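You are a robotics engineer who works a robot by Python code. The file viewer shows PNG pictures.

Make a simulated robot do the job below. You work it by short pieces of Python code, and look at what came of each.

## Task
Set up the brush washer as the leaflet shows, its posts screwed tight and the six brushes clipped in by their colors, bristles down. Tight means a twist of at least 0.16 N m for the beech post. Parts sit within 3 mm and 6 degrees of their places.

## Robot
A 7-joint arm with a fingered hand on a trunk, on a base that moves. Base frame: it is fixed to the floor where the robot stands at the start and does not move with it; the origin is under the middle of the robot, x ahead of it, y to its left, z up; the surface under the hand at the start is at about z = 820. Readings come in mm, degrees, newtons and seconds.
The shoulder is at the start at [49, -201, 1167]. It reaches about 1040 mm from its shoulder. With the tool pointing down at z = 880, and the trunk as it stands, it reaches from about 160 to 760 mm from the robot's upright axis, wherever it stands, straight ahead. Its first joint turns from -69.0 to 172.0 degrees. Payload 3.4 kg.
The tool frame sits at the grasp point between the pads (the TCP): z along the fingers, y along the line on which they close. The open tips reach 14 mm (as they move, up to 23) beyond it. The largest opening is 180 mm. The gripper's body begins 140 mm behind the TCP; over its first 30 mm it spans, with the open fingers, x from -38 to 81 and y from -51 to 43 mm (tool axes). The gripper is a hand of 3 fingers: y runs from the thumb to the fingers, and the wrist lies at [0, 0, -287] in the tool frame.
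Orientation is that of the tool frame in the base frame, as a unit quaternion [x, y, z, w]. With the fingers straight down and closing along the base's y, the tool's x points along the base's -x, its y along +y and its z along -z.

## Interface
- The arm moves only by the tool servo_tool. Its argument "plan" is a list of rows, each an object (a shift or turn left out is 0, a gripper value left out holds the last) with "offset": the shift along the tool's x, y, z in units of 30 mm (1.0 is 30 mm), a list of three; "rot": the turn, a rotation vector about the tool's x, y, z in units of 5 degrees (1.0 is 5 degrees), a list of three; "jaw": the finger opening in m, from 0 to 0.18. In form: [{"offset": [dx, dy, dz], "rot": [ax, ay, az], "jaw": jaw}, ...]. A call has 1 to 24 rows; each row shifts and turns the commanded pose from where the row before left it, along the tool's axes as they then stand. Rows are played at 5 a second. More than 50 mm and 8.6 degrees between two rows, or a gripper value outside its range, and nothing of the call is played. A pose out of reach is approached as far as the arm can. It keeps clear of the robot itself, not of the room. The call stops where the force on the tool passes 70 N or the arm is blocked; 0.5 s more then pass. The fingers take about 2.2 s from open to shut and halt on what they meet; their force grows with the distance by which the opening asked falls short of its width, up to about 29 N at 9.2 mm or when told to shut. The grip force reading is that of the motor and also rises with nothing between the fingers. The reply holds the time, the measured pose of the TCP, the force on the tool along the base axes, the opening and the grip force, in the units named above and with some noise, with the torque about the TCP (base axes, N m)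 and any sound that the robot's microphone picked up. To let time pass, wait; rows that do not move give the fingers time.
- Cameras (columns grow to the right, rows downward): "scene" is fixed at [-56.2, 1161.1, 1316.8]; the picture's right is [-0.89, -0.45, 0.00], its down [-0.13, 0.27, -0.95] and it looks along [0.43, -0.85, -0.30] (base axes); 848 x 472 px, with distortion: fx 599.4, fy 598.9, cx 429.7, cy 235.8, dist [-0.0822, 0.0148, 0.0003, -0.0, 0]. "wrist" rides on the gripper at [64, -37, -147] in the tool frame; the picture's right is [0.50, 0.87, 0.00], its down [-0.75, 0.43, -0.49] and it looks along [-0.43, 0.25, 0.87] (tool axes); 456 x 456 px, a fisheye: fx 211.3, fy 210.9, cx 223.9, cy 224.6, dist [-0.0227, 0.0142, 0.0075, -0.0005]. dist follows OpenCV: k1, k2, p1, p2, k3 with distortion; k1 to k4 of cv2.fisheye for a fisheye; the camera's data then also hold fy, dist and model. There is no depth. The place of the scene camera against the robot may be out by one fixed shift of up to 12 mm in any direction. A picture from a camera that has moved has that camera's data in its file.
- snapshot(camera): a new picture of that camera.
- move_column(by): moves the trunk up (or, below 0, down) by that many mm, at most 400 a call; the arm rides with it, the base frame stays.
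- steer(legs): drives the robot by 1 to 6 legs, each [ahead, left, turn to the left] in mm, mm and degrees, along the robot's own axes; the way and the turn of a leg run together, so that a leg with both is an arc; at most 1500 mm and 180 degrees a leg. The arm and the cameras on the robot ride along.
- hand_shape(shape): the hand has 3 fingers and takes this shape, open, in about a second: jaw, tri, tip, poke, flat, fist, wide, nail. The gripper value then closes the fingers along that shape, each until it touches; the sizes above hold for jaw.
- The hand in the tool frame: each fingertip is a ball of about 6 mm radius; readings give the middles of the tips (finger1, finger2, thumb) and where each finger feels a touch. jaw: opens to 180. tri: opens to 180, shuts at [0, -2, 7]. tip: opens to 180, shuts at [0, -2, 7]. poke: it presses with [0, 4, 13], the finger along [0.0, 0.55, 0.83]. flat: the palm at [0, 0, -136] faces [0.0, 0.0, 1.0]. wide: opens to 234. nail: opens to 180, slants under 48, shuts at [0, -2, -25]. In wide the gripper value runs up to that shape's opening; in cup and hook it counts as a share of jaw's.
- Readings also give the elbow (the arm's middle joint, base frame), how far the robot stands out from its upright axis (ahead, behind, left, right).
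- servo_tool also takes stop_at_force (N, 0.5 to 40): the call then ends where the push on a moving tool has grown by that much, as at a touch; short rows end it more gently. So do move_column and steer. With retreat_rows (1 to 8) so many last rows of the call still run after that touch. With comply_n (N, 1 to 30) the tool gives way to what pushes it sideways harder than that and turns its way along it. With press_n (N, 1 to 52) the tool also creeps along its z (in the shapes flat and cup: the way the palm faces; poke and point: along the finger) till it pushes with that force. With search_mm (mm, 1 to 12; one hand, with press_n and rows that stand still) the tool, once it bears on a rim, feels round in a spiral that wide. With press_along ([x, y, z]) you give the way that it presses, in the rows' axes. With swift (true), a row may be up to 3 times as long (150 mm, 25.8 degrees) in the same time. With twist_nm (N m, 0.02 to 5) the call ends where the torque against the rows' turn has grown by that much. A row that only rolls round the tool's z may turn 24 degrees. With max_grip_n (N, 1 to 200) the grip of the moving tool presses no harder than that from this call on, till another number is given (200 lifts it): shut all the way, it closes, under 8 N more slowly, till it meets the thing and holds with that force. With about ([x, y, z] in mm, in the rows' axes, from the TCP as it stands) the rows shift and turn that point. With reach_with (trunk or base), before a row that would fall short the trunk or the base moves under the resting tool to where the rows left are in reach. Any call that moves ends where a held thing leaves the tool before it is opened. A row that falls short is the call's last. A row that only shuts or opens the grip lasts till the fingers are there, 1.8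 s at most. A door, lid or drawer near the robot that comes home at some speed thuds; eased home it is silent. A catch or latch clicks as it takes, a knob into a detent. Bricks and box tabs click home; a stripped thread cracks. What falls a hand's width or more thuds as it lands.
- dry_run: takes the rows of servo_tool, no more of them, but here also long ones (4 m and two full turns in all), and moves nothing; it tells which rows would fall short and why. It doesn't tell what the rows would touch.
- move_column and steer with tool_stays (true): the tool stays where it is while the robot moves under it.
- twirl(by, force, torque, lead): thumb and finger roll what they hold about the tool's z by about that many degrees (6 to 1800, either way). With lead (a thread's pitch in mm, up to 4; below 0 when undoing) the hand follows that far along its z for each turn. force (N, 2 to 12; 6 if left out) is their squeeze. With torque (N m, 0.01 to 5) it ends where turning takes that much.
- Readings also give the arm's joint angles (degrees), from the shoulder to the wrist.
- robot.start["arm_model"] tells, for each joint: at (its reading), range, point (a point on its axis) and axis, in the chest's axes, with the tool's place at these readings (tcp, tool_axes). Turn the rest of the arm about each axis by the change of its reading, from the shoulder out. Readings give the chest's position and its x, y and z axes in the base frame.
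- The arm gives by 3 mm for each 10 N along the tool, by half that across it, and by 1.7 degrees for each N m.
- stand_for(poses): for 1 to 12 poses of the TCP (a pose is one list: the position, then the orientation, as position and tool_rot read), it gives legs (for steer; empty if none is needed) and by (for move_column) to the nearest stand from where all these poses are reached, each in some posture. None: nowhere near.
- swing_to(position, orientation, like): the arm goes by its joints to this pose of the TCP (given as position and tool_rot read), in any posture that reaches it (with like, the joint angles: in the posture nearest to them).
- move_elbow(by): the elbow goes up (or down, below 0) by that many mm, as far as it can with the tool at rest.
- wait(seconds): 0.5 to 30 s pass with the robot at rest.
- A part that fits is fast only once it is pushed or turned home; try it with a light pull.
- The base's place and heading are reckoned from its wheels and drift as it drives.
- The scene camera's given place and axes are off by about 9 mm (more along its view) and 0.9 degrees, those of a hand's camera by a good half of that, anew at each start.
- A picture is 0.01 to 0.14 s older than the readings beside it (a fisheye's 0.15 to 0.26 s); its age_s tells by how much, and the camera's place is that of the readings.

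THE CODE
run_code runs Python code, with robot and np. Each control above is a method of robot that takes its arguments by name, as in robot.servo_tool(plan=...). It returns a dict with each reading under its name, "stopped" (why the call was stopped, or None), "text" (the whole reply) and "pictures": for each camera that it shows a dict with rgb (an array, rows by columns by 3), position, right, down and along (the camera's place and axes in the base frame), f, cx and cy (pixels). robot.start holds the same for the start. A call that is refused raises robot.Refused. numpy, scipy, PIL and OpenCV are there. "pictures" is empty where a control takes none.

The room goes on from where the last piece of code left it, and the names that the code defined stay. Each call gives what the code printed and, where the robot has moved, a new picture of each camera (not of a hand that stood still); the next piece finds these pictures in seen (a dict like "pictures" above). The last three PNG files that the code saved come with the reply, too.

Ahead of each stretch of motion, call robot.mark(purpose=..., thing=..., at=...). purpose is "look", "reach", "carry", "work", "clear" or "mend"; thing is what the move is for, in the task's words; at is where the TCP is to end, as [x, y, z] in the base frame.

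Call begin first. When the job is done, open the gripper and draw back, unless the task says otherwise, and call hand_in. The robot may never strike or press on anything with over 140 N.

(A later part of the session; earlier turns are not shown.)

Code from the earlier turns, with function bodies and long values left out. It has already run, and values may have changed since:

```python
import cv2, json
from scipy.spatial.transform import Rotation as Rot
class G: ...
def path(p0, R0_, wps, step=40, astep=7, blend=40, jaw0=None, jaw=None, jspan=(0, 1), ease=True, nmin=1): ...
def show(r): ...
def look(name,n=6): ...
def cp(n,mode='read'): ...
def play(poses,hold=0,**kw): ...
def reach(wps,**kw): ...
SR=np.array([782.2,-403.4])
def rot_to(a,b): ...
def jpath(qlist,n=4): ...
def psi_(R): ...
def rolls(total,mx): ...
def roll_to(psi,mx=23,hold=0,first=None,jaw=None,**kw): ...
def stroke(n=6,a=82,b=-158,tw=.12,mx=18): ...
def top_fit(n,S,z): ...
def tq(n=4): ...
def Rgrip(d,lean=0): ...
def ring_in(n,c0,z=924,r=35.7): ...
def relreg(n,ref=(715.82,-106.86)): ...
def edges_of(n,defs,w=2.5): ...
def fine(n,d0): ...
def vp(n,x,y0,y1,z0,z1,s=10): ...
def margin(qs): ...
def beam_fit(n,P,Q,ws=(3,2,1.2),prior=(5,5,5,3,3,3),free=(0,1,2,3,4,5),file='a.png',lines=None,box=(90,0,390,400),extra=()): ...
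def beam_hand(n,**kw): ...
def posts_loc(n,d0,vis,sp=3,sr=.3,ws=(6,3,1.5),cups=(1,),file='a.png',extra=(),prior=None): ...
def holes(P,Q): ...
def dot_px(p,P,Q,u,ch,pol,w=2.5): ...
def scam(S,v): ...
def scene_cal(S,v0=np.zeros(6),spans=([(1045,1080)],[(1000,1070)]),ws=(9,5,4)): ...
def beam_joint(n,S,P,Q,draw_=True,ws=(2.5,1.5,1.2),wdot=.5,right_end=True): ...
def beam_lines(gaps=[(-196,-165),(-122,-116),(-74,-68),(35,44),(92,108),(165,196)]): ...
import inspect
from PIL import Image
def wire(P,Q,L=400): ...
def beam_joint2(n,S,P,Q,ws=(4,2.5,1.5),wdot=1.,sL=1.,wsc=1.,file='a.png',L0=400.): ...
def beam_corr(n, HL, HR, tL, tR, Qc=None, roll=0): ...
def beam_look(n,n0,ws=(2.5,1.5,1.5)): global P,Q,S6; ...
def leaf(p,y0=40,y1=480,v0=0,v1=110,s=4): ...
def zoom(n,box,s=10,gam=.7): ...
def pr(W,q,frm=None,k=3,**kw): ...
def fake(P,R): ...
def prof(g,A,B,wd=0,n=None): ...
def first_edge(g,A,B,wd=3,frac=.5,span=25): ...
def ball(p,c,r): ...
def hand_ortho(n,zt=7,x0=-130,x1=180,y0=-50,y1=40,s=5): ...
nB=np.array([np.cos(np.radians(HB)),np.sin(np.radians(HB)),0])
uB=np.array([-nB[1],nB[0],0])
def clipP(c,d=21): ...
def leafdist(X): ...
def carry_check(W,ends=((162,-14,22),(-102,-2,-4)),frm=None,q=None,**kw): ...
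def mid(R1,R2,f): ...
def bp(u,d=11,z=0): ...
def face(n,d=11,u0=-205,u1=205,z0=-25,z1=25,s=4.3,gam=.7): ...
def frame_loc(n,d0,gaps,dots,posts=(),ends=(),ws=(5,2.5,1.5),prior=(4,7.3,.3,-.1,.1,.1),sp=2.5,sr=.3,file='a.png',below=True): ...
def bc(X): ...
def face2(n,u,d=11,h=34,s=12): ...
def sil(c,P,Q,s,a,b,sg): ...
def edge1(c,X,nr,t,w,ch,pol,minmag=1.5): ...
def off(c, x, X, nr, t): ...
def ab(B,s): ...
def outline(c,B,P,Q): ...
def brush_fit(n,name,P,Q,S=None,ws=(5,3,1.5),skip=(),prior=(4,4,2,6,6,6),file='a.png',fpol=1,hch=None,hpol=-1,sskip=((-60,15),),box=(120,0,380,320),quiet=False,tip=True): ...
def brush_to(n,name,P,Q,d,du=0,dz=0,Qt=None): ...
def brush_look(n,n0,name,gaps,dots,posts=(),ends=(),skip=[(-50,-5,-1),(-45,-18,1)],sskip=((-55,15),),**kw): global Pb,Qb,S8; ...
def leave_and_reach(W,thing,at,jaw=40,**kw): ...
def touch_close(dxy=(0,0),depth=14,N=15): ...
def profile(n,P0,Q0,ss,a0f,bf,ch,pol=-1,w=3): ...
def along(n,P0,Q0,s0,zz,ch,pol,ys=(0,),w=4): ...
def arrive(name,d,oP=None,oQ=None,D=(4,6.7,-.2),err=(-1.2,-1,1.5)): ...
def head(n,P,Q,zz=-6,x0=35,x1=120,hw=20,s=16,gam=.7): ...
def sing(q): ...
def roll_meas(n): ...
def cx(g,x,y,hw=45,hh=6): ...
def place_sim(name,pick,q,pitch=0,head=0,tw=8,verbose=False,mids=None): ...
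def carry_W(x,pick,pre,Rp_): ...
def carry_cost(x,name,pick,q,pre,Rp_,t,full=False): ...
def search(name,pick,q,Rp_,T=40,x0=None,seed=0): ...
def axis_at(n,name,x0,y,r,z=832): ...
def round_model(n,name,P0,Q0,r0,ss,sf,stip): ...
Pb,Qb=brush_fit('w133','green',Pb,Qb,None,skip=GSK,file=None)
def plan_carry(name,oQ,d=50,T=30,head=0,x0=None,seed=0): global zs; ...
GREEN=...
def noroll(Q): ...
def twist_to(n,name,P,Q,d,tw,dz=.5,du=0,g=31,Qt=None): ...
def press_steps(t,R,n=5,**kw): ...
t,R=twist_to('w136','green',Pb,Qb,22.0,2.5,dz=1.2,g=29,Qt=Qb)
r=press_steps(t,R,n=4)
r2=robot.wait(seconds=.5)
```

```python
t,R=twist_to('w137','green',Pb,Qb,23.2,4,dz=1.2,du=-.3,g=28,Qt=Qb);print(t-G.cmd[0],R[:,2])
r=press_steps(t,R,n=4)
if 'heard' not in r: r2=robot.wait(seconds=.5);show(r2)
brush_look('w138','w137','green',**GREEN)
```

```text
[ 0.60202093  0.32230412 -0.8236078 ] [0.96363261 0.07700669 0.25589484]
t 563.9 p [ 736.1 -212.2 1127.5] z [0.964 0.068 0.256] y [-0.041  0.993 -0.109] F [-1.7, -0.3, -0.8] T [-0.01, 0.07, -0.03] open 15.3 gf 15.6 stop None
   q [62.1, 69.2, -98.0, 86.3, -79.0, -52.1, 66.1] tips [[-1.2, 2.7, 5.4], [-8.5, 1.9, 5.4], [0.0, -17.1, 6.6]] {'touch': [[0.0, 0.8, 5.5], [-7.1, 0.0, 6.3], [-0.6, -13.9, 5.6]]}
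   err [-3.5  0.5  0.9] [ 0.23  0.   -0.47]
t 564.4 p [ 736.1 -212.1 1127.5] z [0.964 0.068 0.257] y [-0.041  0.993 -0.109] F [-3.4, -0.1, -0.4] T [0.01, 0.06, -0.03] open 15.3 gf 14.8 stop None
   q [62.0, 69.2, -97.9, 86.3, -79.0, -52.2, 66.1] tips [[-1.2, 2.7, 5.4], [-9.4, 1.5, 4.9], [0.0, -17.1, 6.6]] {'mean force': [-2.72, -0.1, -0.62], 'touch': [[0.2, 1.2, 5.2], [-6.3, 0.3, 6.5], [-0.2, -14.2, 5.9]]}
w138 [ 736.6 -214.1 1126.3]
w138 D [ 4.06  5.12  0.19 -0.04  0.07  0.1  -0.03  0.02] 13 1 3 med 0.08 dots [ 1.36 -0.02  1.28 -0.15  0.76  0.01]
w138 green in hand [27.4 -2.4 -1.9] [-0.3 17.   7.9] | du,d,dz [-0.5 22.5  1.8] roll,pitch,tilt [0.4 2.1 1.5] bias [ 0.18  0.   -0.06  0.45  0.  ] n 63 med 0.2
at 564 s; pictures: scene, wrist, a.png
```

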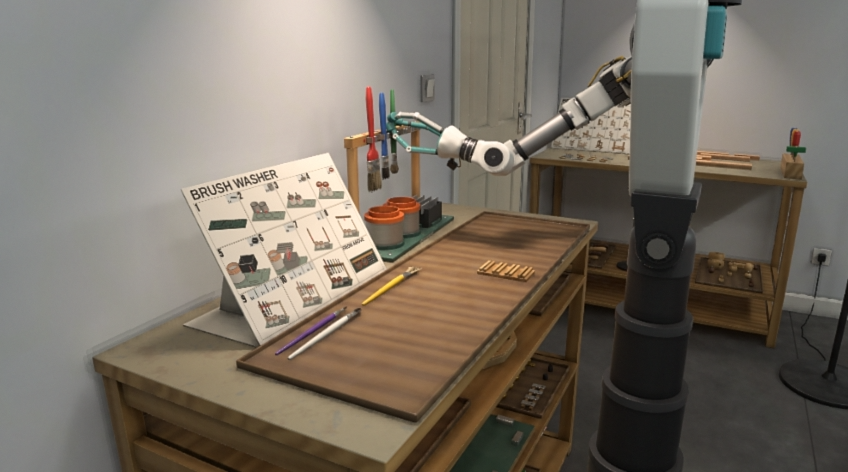

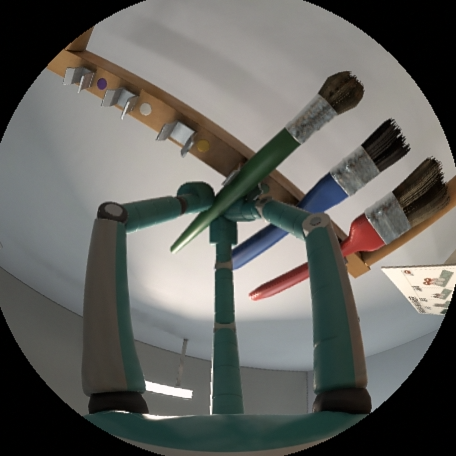

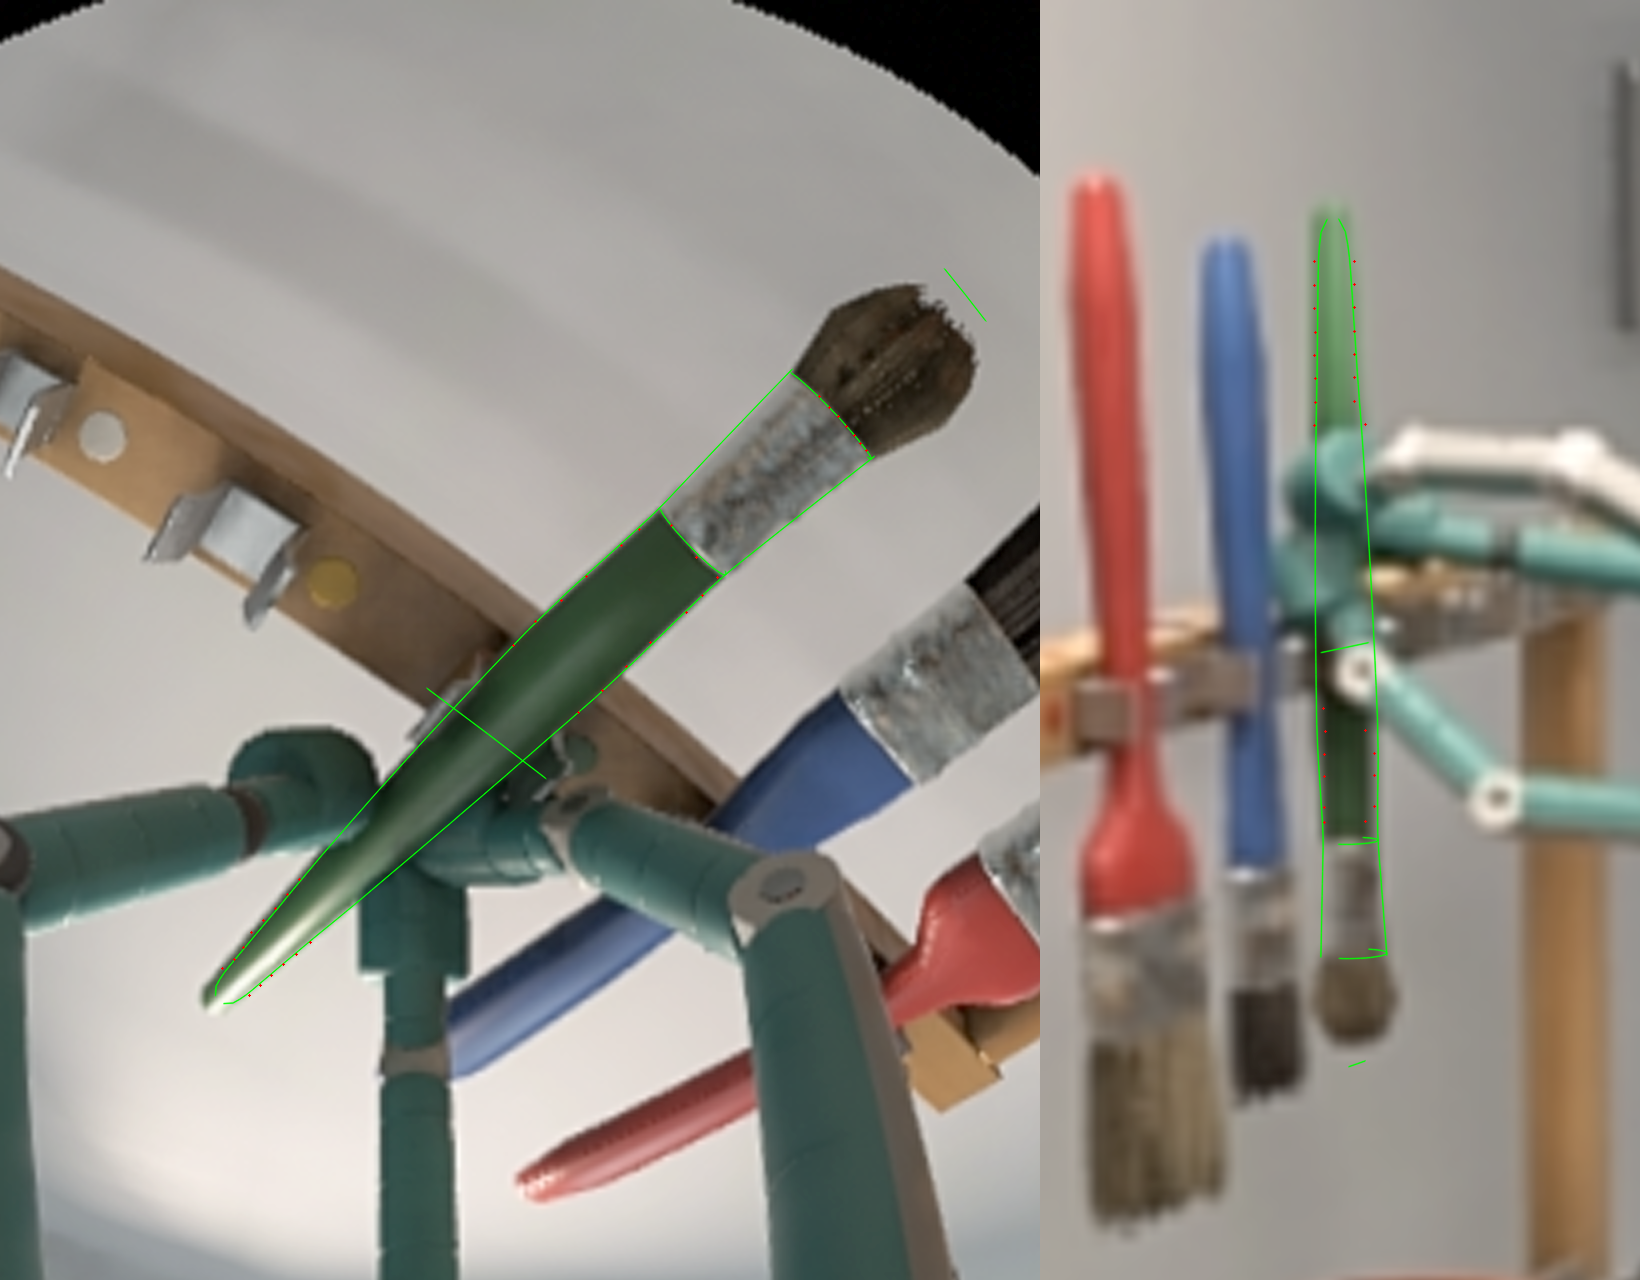

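```python
def stack(names,y0,y1,v0,v1,s=12,box=None):
    ref=None;acc=0;k=0
    for n in names:
        im=leaf(cp(n),y0=y0,y1=y1,v0=v0,v1=v1,s=s).astype(np.float32);g_=cv2.GaussianBlur(im.mean(2),(0,0),3)
        if ref is None: ref=g_;mask=np.zeros(ref.shape,np.uint8);mask[box[1]:box[3],box[0]:box[2]]=255;w_=im
        else:
            tpl=ref[box[1]:box[3],box[0]:box[2]];m=cv2.matchTemplate(g_,tpl,cv2.TM_CCOEFF_NORMED);_,mx,_,loc=cv2.minMaxLoc(m)
            H=np.array([[1,0,loc[0]],[0,1,loc[1]]],np.float32)
            cc,H=cv2.findTransformECC(tpl,g_,H,cv2.MOTION_AFFINE,(3,100,1e-6),None,1)
            H=H.copy();H[:,2]-=H[:,:2]@np.array(box[:2],np.float32);w_=cv2.warpAffine(im,H,ref.shape[::-1],flags=cv2.INTER_CUBIC|cv2.WARP_INVERSE_MAP);print(n,round(mx,2),round(cc,3))
            if cc<.93: continue
        acc=acc+w_;k+=1
    return acc/k
LS=stack(['w111','w112','w113','w114','w115','w116'],130,260,0,110,box=(440,290,1230,1100))
def sharp(im,a=1.0,sg=7): return im+a*(im-cv2.GaussianBlur(im,(0,0),sg))
im=np.clip(255*(np.clip(sharp(LS)[200:800,430:1230],0,255)/235)**.8,0,255).astype(np.uint8);im=cv2.resize(im,None,fx=2,fy=2,interpolation=cv2.INTER_CUBIC)
for y in range(200,800,20): cv2.line(im,(0,(y-200)*2),(15,(y-200)*2),(0,0,255),1);cv2.putText(im,str(y),(18,(y-200)*2+4),0,.45,(0,0,255),1)
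Image.fromarray(im).save('a.png')
L9=stack(['w131','w132','w133','w122'],340,470,0,100,box=(600,330,1280,1000))
im=np.clip(255*(np.clip(sharp(L9)[230:730,560:1300],0,255)/215)**.8,0,255).astype(np.uint8);Image.fromarray(cv2.resize(im,None,fx=2.2,fy=2.2,interpolation=cv2.INTER_CUBIC)).save('b.png')
```

```text
w112 0.95 0.981
w113 0.66 0.78
w114 0.68 0.808
w115 0.69 0.805
w116 0.99 0.996
w132 0.99 0.997
w133 0.99 0.996
w122 0.68 0.74
at 564 s; pictures: a.png, b.png
```

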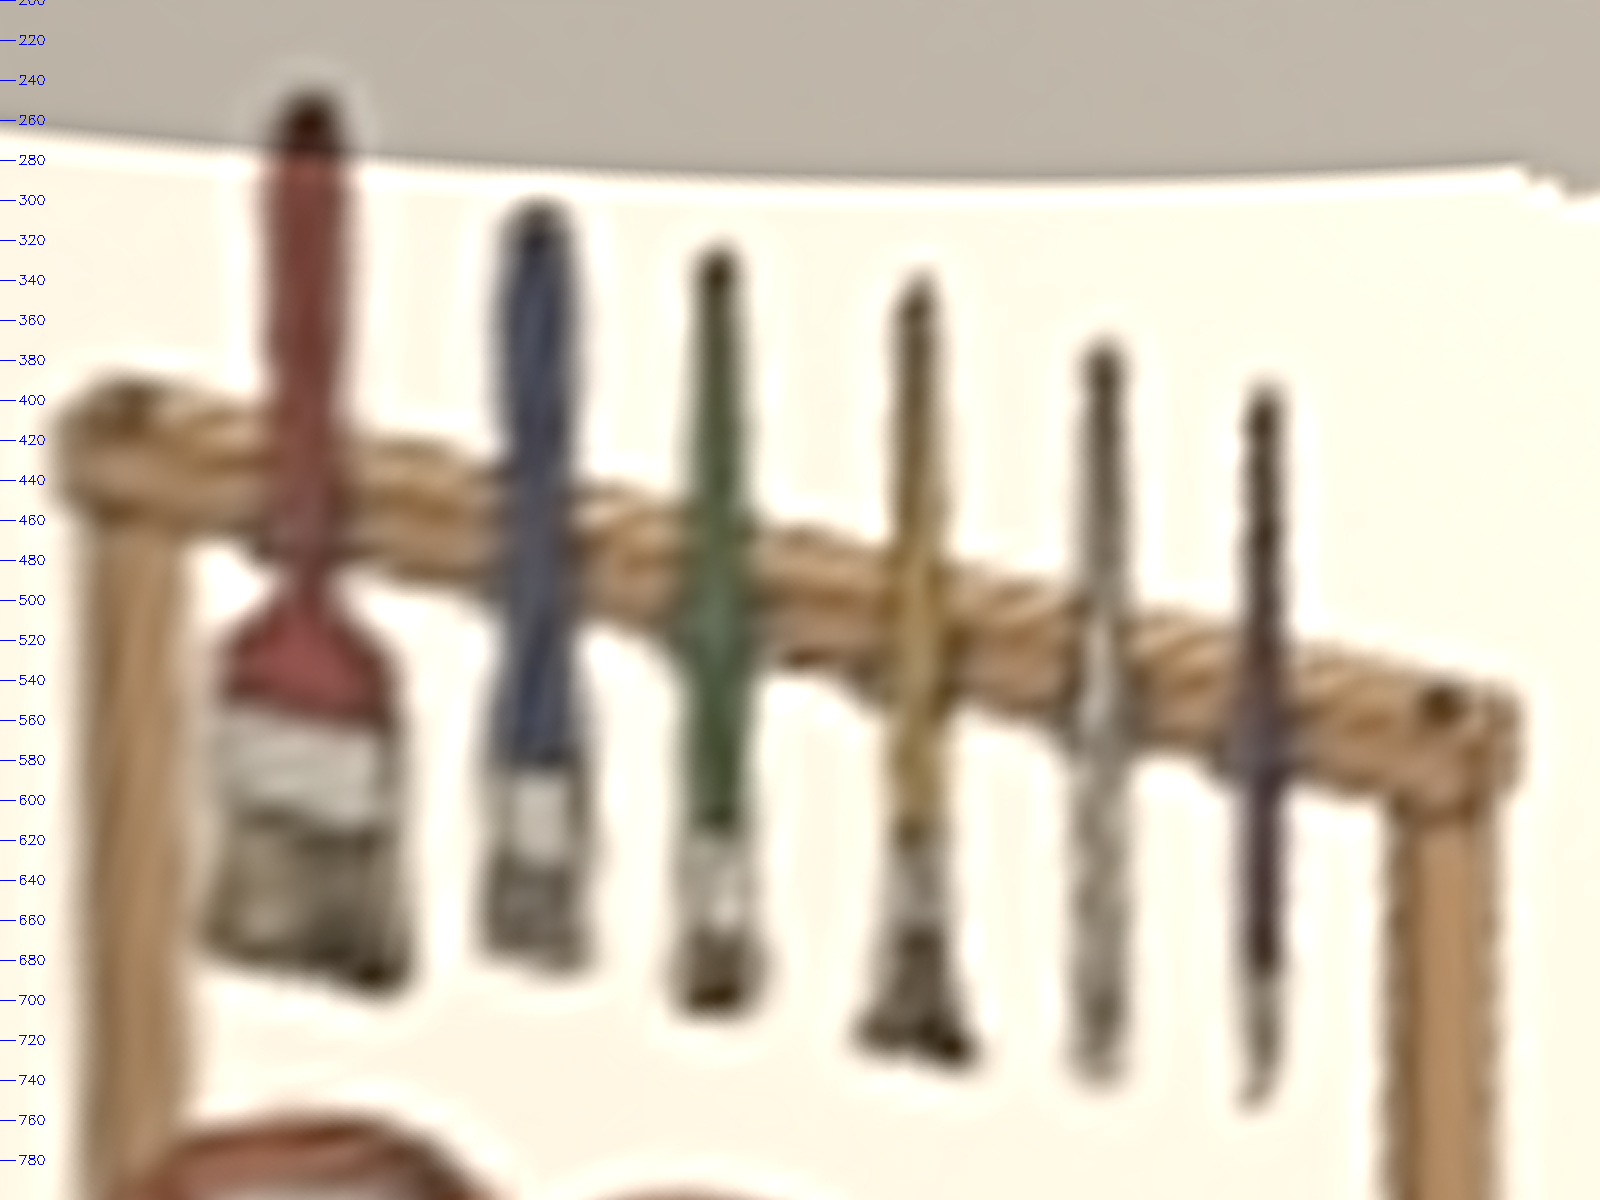

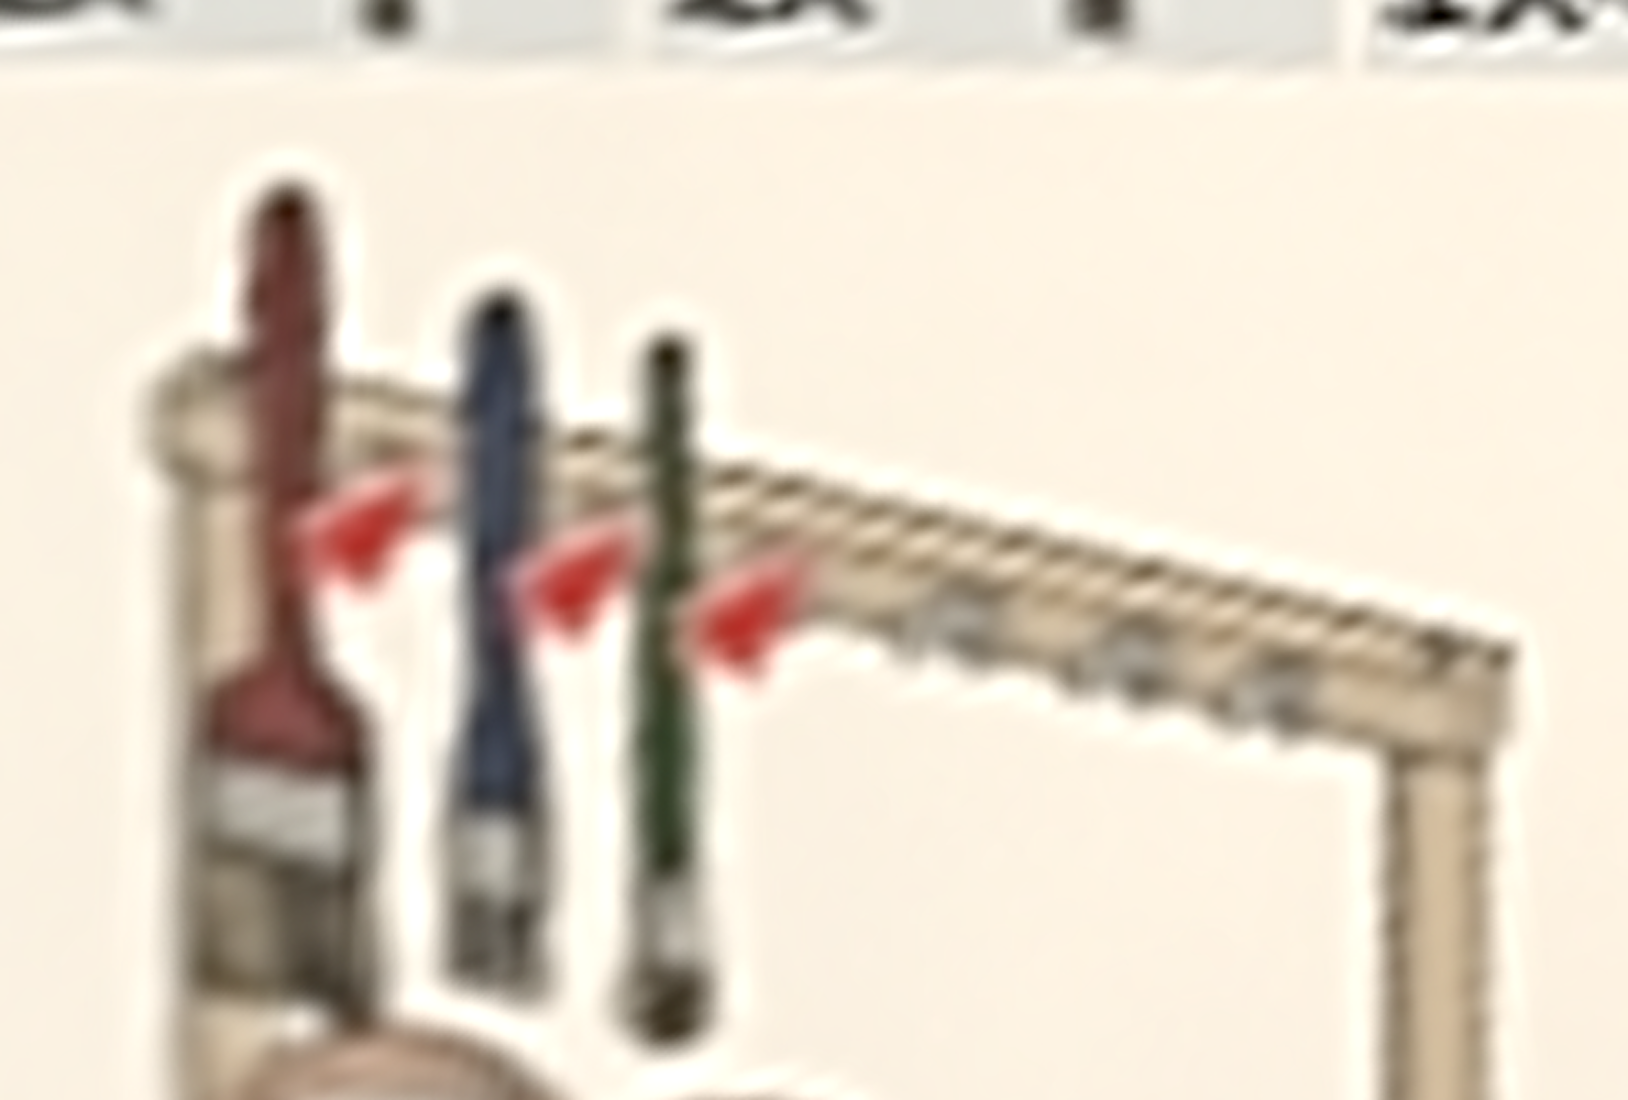

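```python
t,R=twist_to('w138','green',Pb,Qb,bc(Pb)[1]+.3,-3,dz=-1.4,du=-.3,g=28,Qt=Qb);print(t-G.cmd[0],R[:,2])
r=press_steps(t,R,n=5)
if 'heard' not in r: r2=robot.wait(seconds=.5);show(r2)
brush_look('w139','w138','green',**GREEN)
```

```text
[-0.37934201  0.1693603  -2.88164086] [0.97566928 0.0778716  0.20495235]
t 565.8 p [ 736.1 -213.3 1124.6] z [0.976 0.067 0.209] y [-0.043  0.992 -0.117] F [-1.7, -0.6, 1.6] T [0.0, 0.06, -0.02] open 15.4 gf 15.0 stop None
   q [62.6, 70.4, -97.8, 88.3, -77.0, -49.1, 63.7] tips [[-1.2, 2.7, 5.4], [-8.0, 2.5, 4.9], [0.0, -17.1, 6.6]] {'touch': [[-0.7, 1.2, 5.3], [-6.3, 0.0, 5.4], [0.5, -14.4, 6.1]], 'heard': 'snap'}
   err [-3.1 -0.8  0.8] [-0.12 -0.24 -0.68]
w139 [ 736.1 -213.  1123.3]
w139 D [3.6  6.95 0.86 0.01 0.08 0.06 0.13 0.11] 15 2 3 med 0.21 dots [ 0.01 -0.78  0.41 -0.77  0.33 -0.46]
w139 green in hand [27.4 -2.8 -1.4] [-0.  14.3  7.7] | du,d,dz [ 0.8 24.  -0.4] roll,pitch,tilt [0.9 2.2 1. ] bias [ 0.09 -0.   -0.35  1.    0.  ] n 63 med 0.17
at 566 s; pictures: scene, wrist, a.png
```

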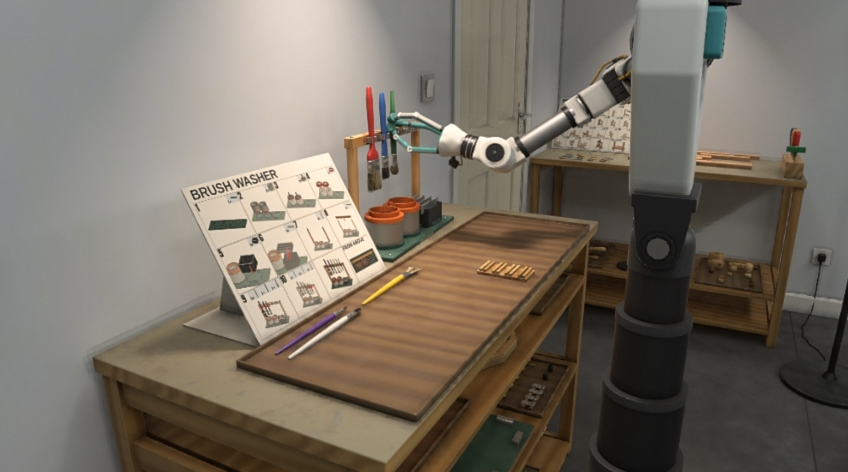

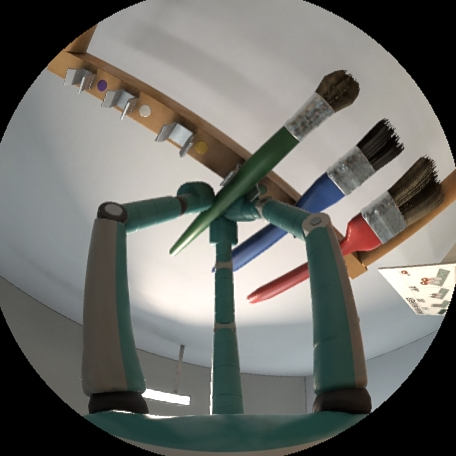

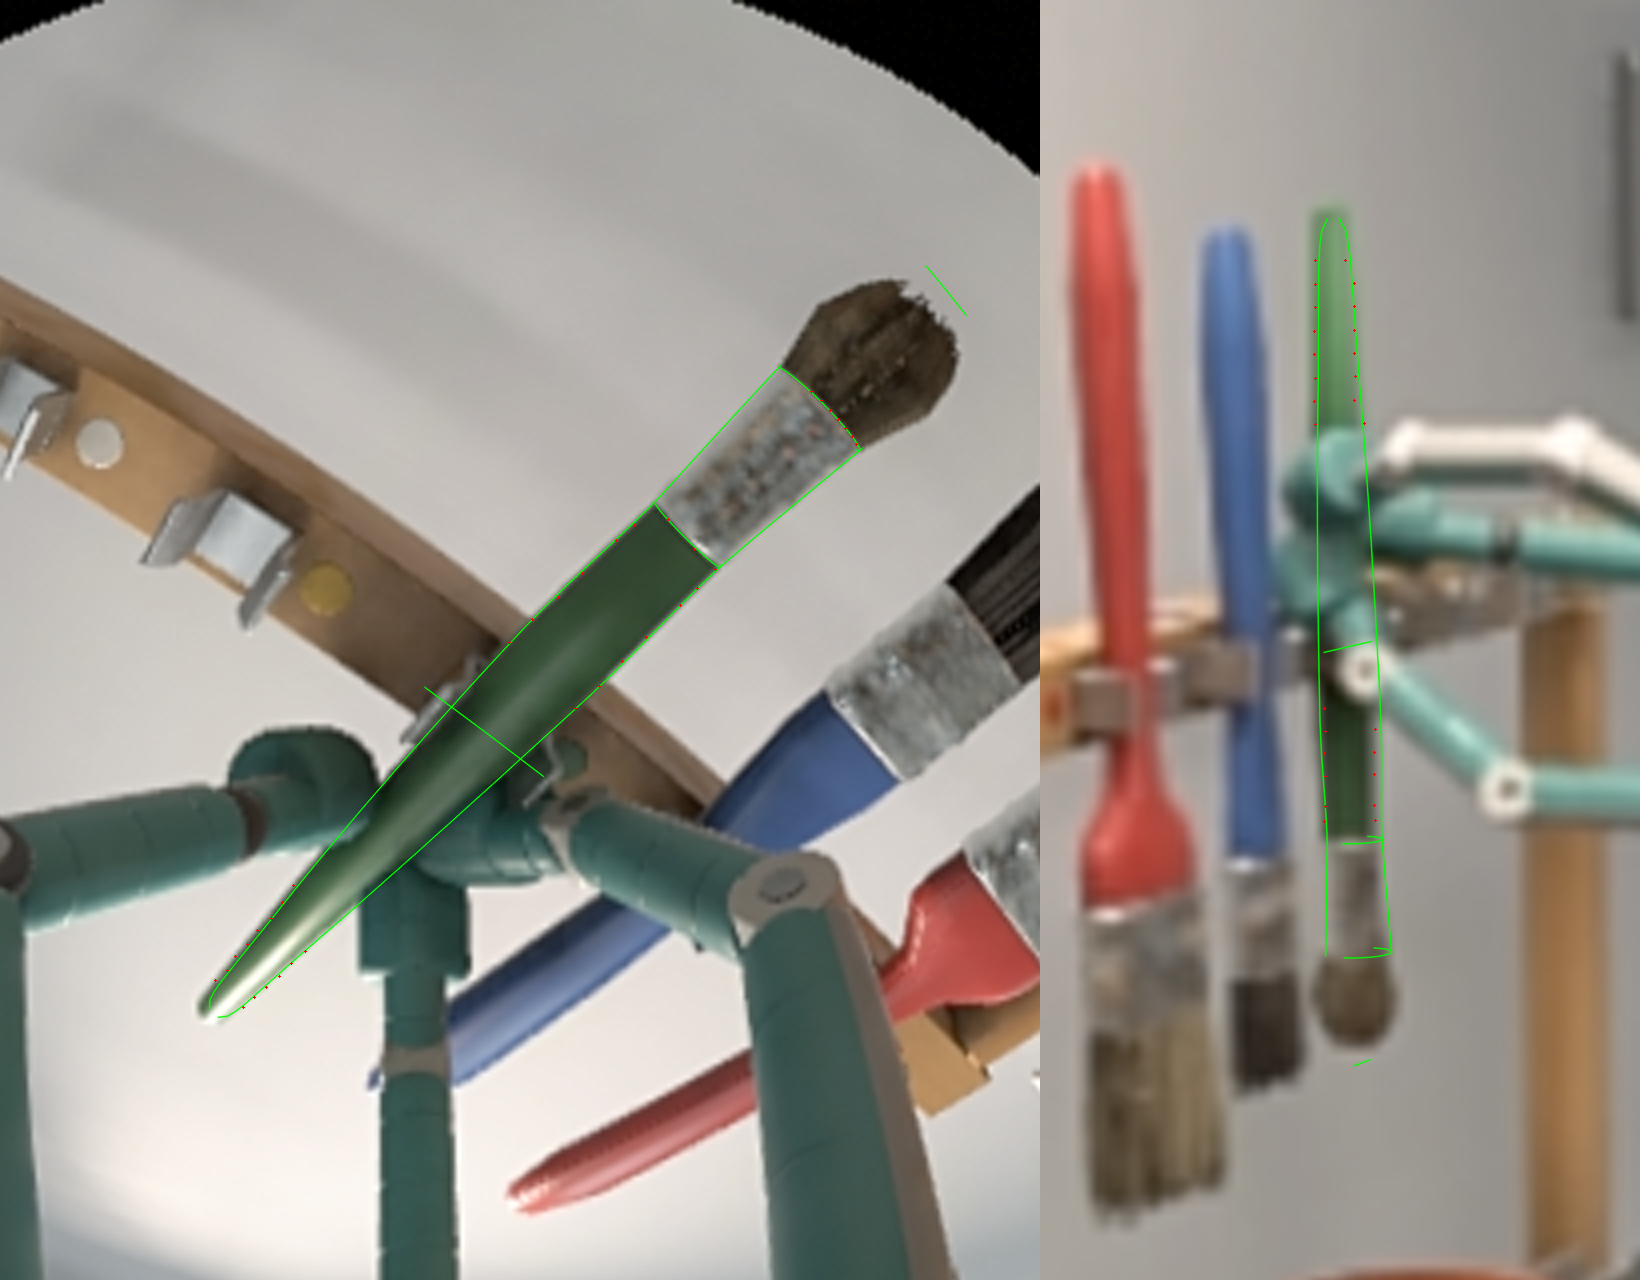

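```python
FLSRC=inspect.getsource(frame_loc)
src=FLSRC.replace("Dt.append((px,bp(DOT[c])))","Dt.append((px,bp(DOT[c],DOTD)))");exec(src,globals())
GF=dict(gaps=[(-190,-165),(-124,-118),(-78,-66),(-26,-16),(92,104),(150,170)],dots=['yellow','white','purple'],posts=[(SR,[(1030,1075)])],ends=(-1,))
for DOTD in(11,11.6,12.2):
    print(DOTD)
    for n in['w134','w135','w137','w139']: frame_loc(n,G.D[n],file=None,**GF)
```

```text
11
w134 D [ 4.23  5.51 -0.37 -0.17  0.19  0.08 -0.11 -0.04] 30 7 3 med 0.19 dots [-0.02 -0.05  0.22 -0.09  0.06  0.04]
w135 D [ 4.26  5.91 -0.14 -0.13  0.07 -0.05  0.05  0.11] 25 3 3 med 0.14 dots [ 0.   -0.16  0.24 -0.49  0.07 -0.01]
w137 D [ 3.94  5.2   0.12 -0.09  0.08  0.04  0.02  0.06] 20 2 3 med 0.12 dots [ 0.68 -0.06  0.87 -0.37  0.58  0.  ]
w139 D [4.03 7.01 1.15 0.06 0.08 0.06 0.14 0.1 ] 19 2 3 med 0.12 dots [-0.01 -0.91  0.22 -0.93  0.03 -0.62]
11.6
w134 D [ 3.82  5.4  -0.43 -0.18  0.12  0.13 -0.09 -0.03] 30 7 3 med 0.14 dots [-0.03  0.01  0.16 -0.06 -0.07 -0.01]
w135 D [ 3.77  5.83 -0.14 -0.12  0.08 -0.01  0.07  0.04] 25 3 3 med 0.16 dots [ 0.02 -0.11  0.15 -0.45 -0.05  0.04]
w137 D [ 3.43  5.67  0.02 -0.05  0.06  0.01  0.06  0.05] 20 2 3 med 0.1 dots [ 0.02 -0.28  0.21 -0.49 -0.01 -0.01]
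w139 D [3.61 6.78 0.9  0.05 0.04 0.04 0.17 0.08] 21 2 3 med 0.12 dots [ 0.01 -0.44  0.21 -0.54  0.03 -0.29]
12.2
w134 D [ 3.71  5.33 -0.38 -0.18  0.14  0.19 -0.08 -0.05] 30 7 3 med 0.13 dots [-0.02  0.06  0.01 -0.08 -0.34 -0.01]
w135 D [ 3.39  5.76 -0.13 -0.11  0.1   0.09  0.06 -0.02] 25 3 3 med 0.13 dots [ 0.02 -0.    0.01 -0.44 -0.3   0.  ]
w137 D [ 3.29  5.55  0.07 -0.04  0.08  0.03  0.07  0.02] 20 2 3 med 0.14 dots [ 0.03 -0.07  0.06 -0.38 -0.27  0.04]
w139 D [ 3.17  6.58  0.63 -0.    0.02  0.07  0.14 -0.05] 20 2 3 med 0.14 dots [ 0.03 -0.03  0.15 -0.18 -0.06 -0.  ]
at 566 s; pictures: none, as the robot has not moved
```

```python
import inspect
n='w140'
look(n,6)
r=brush_look(n,'w139','green',**GREEN)
print(r)
```

```text
w140 [ 736.1 -213.  1123.3]
w140 [ 736.1 -213.  1123.3]
w140 D [ 2.82  6.66  1.01  0.16 -0.    0.1   0.16 -0.05] 14 2 3 med 0.11 dots [ 0.03 -0.65  0.23 -0.5  -0.04 -0.14]
w140 green in hand [27.4 -2.7 -1.4] [ 0.1 14.4  7.7] | du,d,dz [ 0.7 24.7 -0.3] roll,pitch,tilt [1.  2.2 1.1] bias [ 0.18  0.   -0.28  1.74  0.  ] n 62 med 0.18
None
at 566 s; pictures: a.png
```

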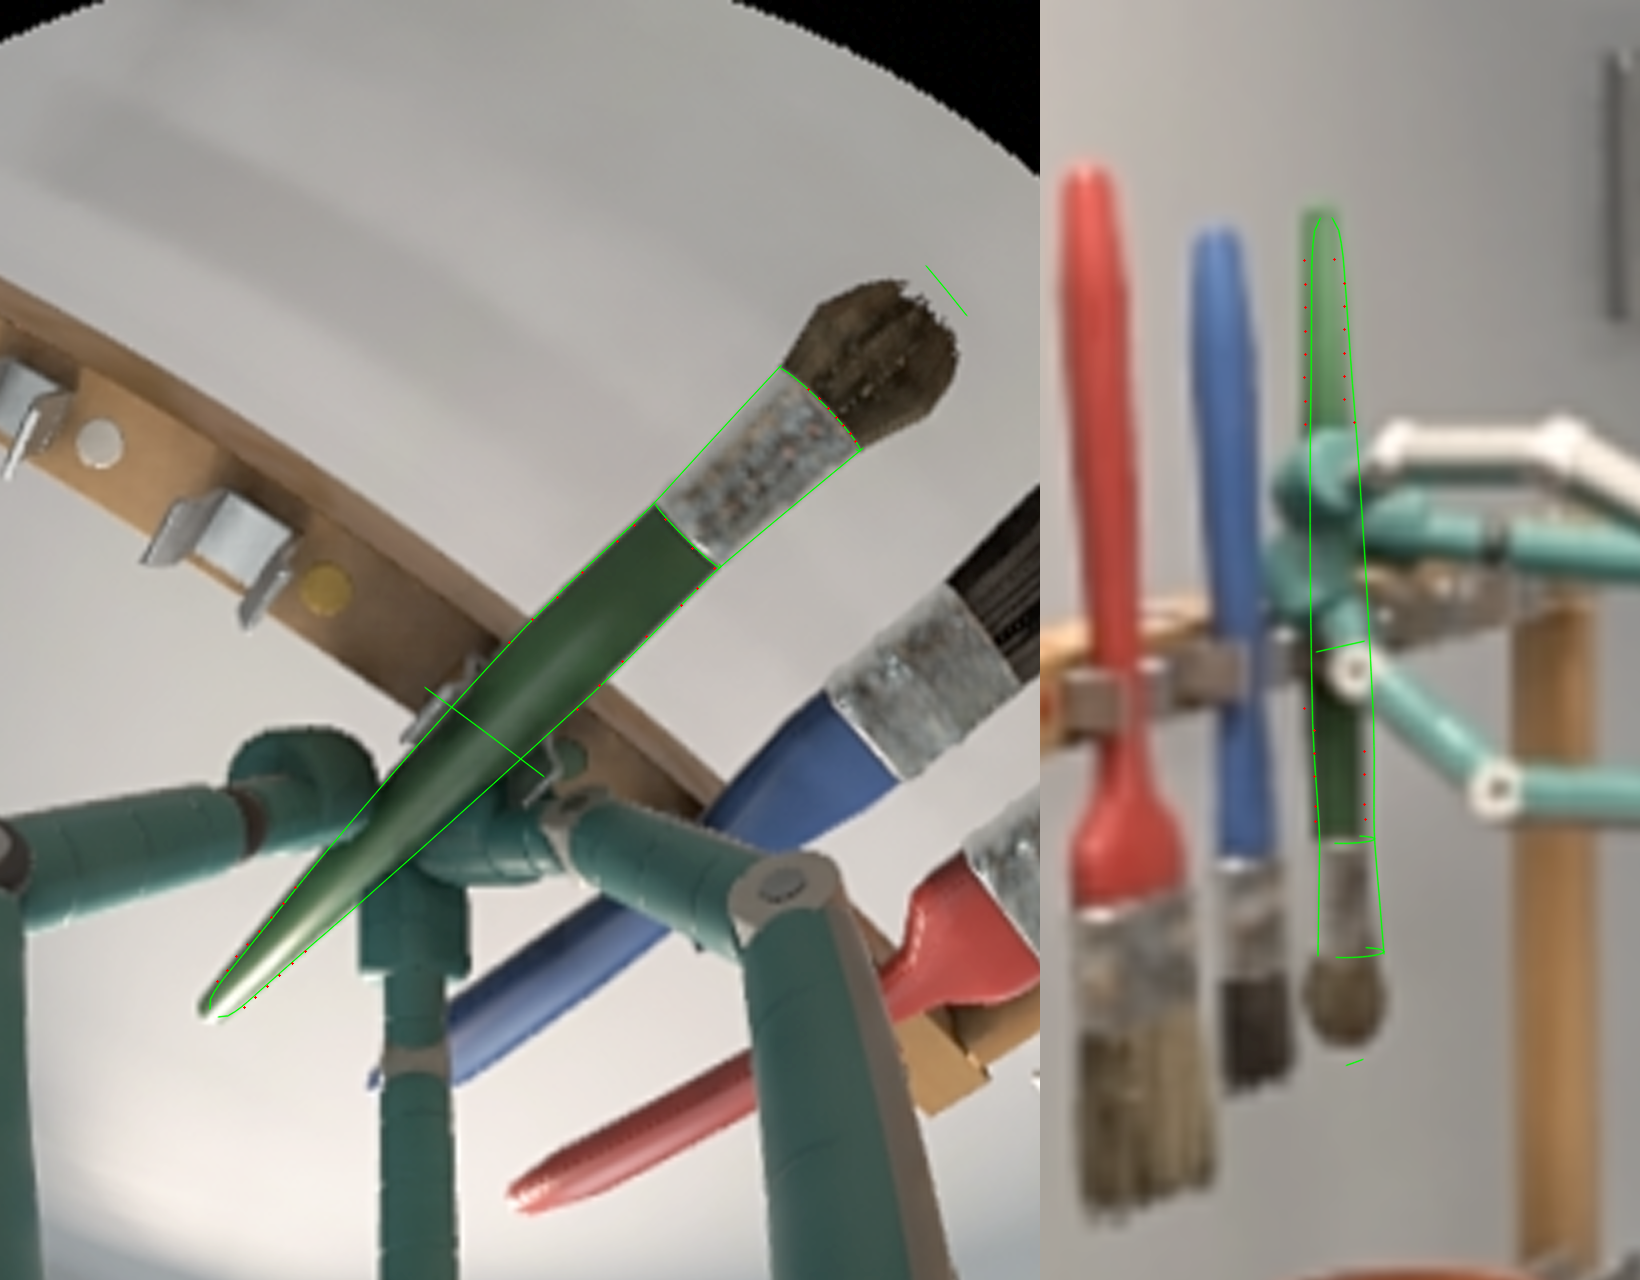

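```python
t=G.cmd[0]+[0,0,-1.6]+nB*.3;R=G.cmd[1]
robot.mark(purpose='work',thing='green brush',at=[float(x) for x in t])
r=play(path(*G.cmd,[(t,R)],step=100,astep=100,ease=False,nmin=3),hold=2,stop_at_force=3.5)
brush_look('w141','w140','green',**GREEN)
```

```text
t 566.9 p [ 734.6 -213.  1121.3] z [0.976 0.069 0.209] y [-0.046  0.992 -0.117] F [-2.8, 0.3, 0.5] T [0.0, 0.06, -0.05] open 15.5 gf 15.0 stop None
   q [62.4, 70.4, -97.8, 88.2, -77.1, -49.1, 63.8] tips [[-1.2, 2.7, 5.4], [-8.0, 2.5, 4.9], [0.0, -17.1, 6.6]] {'mean force': [-2.26, 0.35, 0.93], 'touch': [[1.7, 1.0, 4.9], [-6.1, 0.0, 5.0], [-0.1, -14.4, 5.5]]}
   err [-4.9 -0.5 -0.9] [-0.14 -0.23 -0.52]
w141 [ 735.7 -212.8 1121.6]
w141 D [ 3.27  6.25  0.73 -0.04  0.12  0.05  0.03  0.05] 16 2 3 med 0.1 dots [-0.01  0.    0.07 -0.28 -0.38  0.04]
w141 green in hand [27.5 -2.9 -1.7] [ 0.3 13.7  7.7] | du,d,dz [ 0.3 25.6 -3.2] roll,pitch,tilt [1.1 1.7 0.9] bias [0.08 0.   0.01 2.87 0.  ] n 64 med 0.19
at 567 s; pictures: scene, wrist, a.png
```

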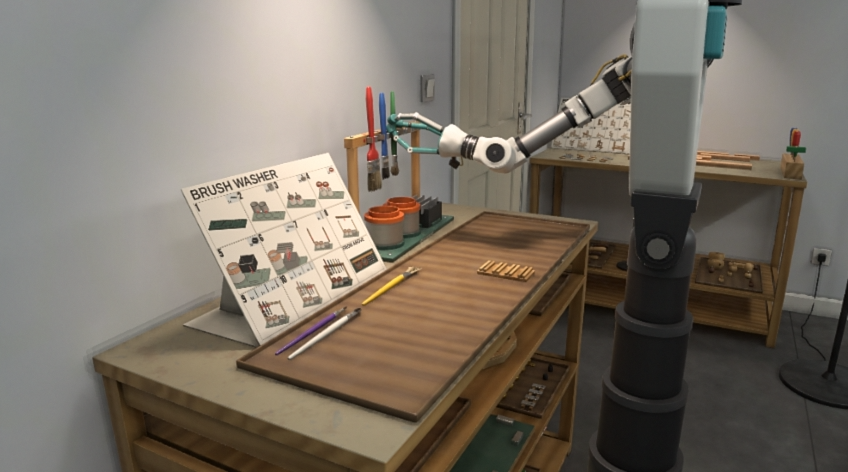

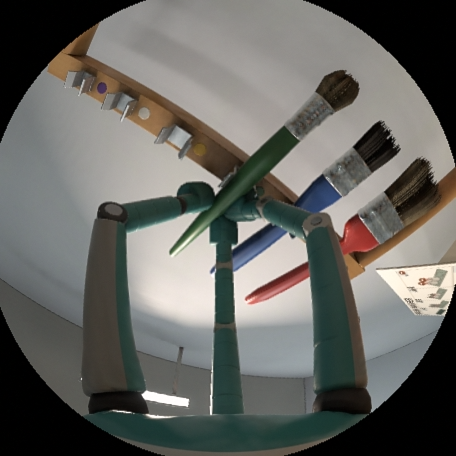

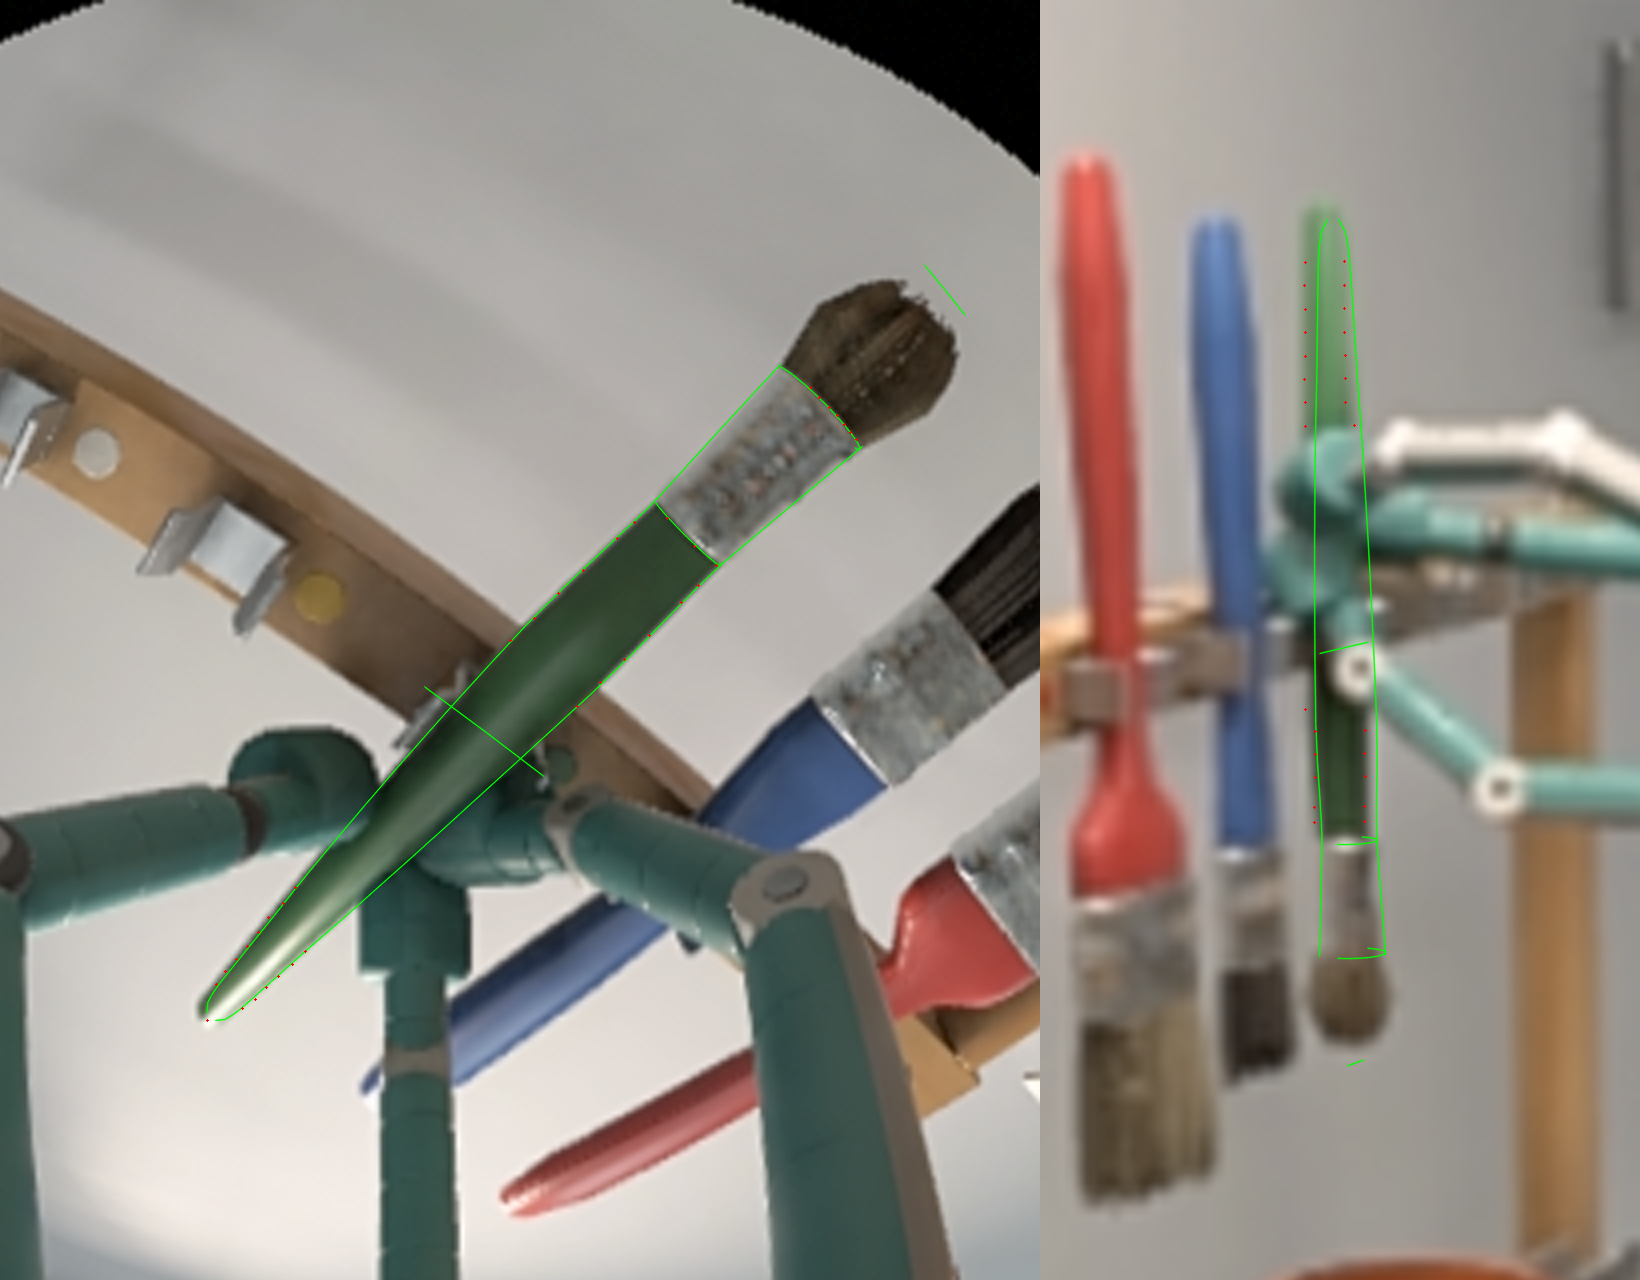

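```python
t=G.cmd[0]-nB*6;R=G.cmd[1]
robot.mark(purpose='work',thing='green brush',at=[float(x) for x in t])
r=play(path(*G.cmd,[(t,R)],step=100,astep=100,ease=False,nmin=6),hold=2,stop_at_force=4.5)
print(r['text'][:600])
brush_look('w142','w141','green',**GREEN)
```

```text
t 568.7 p [ 729.  -213.1 1123. ] z [0.976 0.069 0.209] y [-0.046  0.992 -0.117] F [-0.6, -0.7, -0.3] T [0.02, -0.02, -0.02] open 15.8 gf 15.4 stop None
   q [62.1, 71.1, -97.8, 89.2, -77.3, -49.5, 63.6] tips [[1.1, 2.6, 6.4], [-8.0, 2.5, 4.9], [0.0, -17.1, 6.6]] {'mean force': [-0.49, 0.03, 0.07], 'touch': [[1.1, 1.4, 4.8], [-5.5, 0.2, 4.7], [0.0, -14.0, 6.4]], 'heard': 'pop'}
   err [-4.5 -0.2  0.8] [-0.14 -0.23 -0.52]
time_s: 568.7
position: [729.0, -213.1, 1123.0]
tool_rot: [-0.06, 0.626, -0.019, 0.777]
force: [-0.6, -0.7, -0.3]
mean force: [-0.49, 0.03, 0.07]
wrist_torque: [0.02, -0.02, -0.02]
opening: 15.8
gripper_force: 15.4
shape: tri
fingertips: [[1.1, 2.6, 6.4], [-8.0, 2.5, 4.9], [0.0, -17.1, 6.6]]
touch: [[1.1, 1.4, 4.8], [-5.5, 0.2, 4.7], [0.0, -14.0, 6.4]]
joint angles: [62.1, 71.1, -97.8, 89.2, -77.3, -49.5, 63.6]
elbow: [173.7, -365.2, 1250.7]
joints allow a turn about the tool's z of: [100.0, -240.0]
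trunk travel left (down, up): [-435.0, 108.0]
robot x, y, heading: [22.6, 188.3, -0.3]
stands o
w142 [ 730.5 -212.4 1121.5]
w142 D [ 3.42  5.72 -0.   -0.1   0.16  0.12  0.08  0.12] 18 3 3 med 0.18 dots [-0.    0.01  0.22 -0.13 -0.12  0.23]
w142 green in hand [28.1 -3.1  2.3] [1.5 6.4 7.2] | du,d,dz [-0.  26.8 -2.9] roll,pitch,tilt [ 1.8 -5.6  0.5] bias [ 0.05 -0.   -0.39  1.9   0.  ] n 63 med 0.24
at 569 s; pictures: scene, wrist, a.png
```

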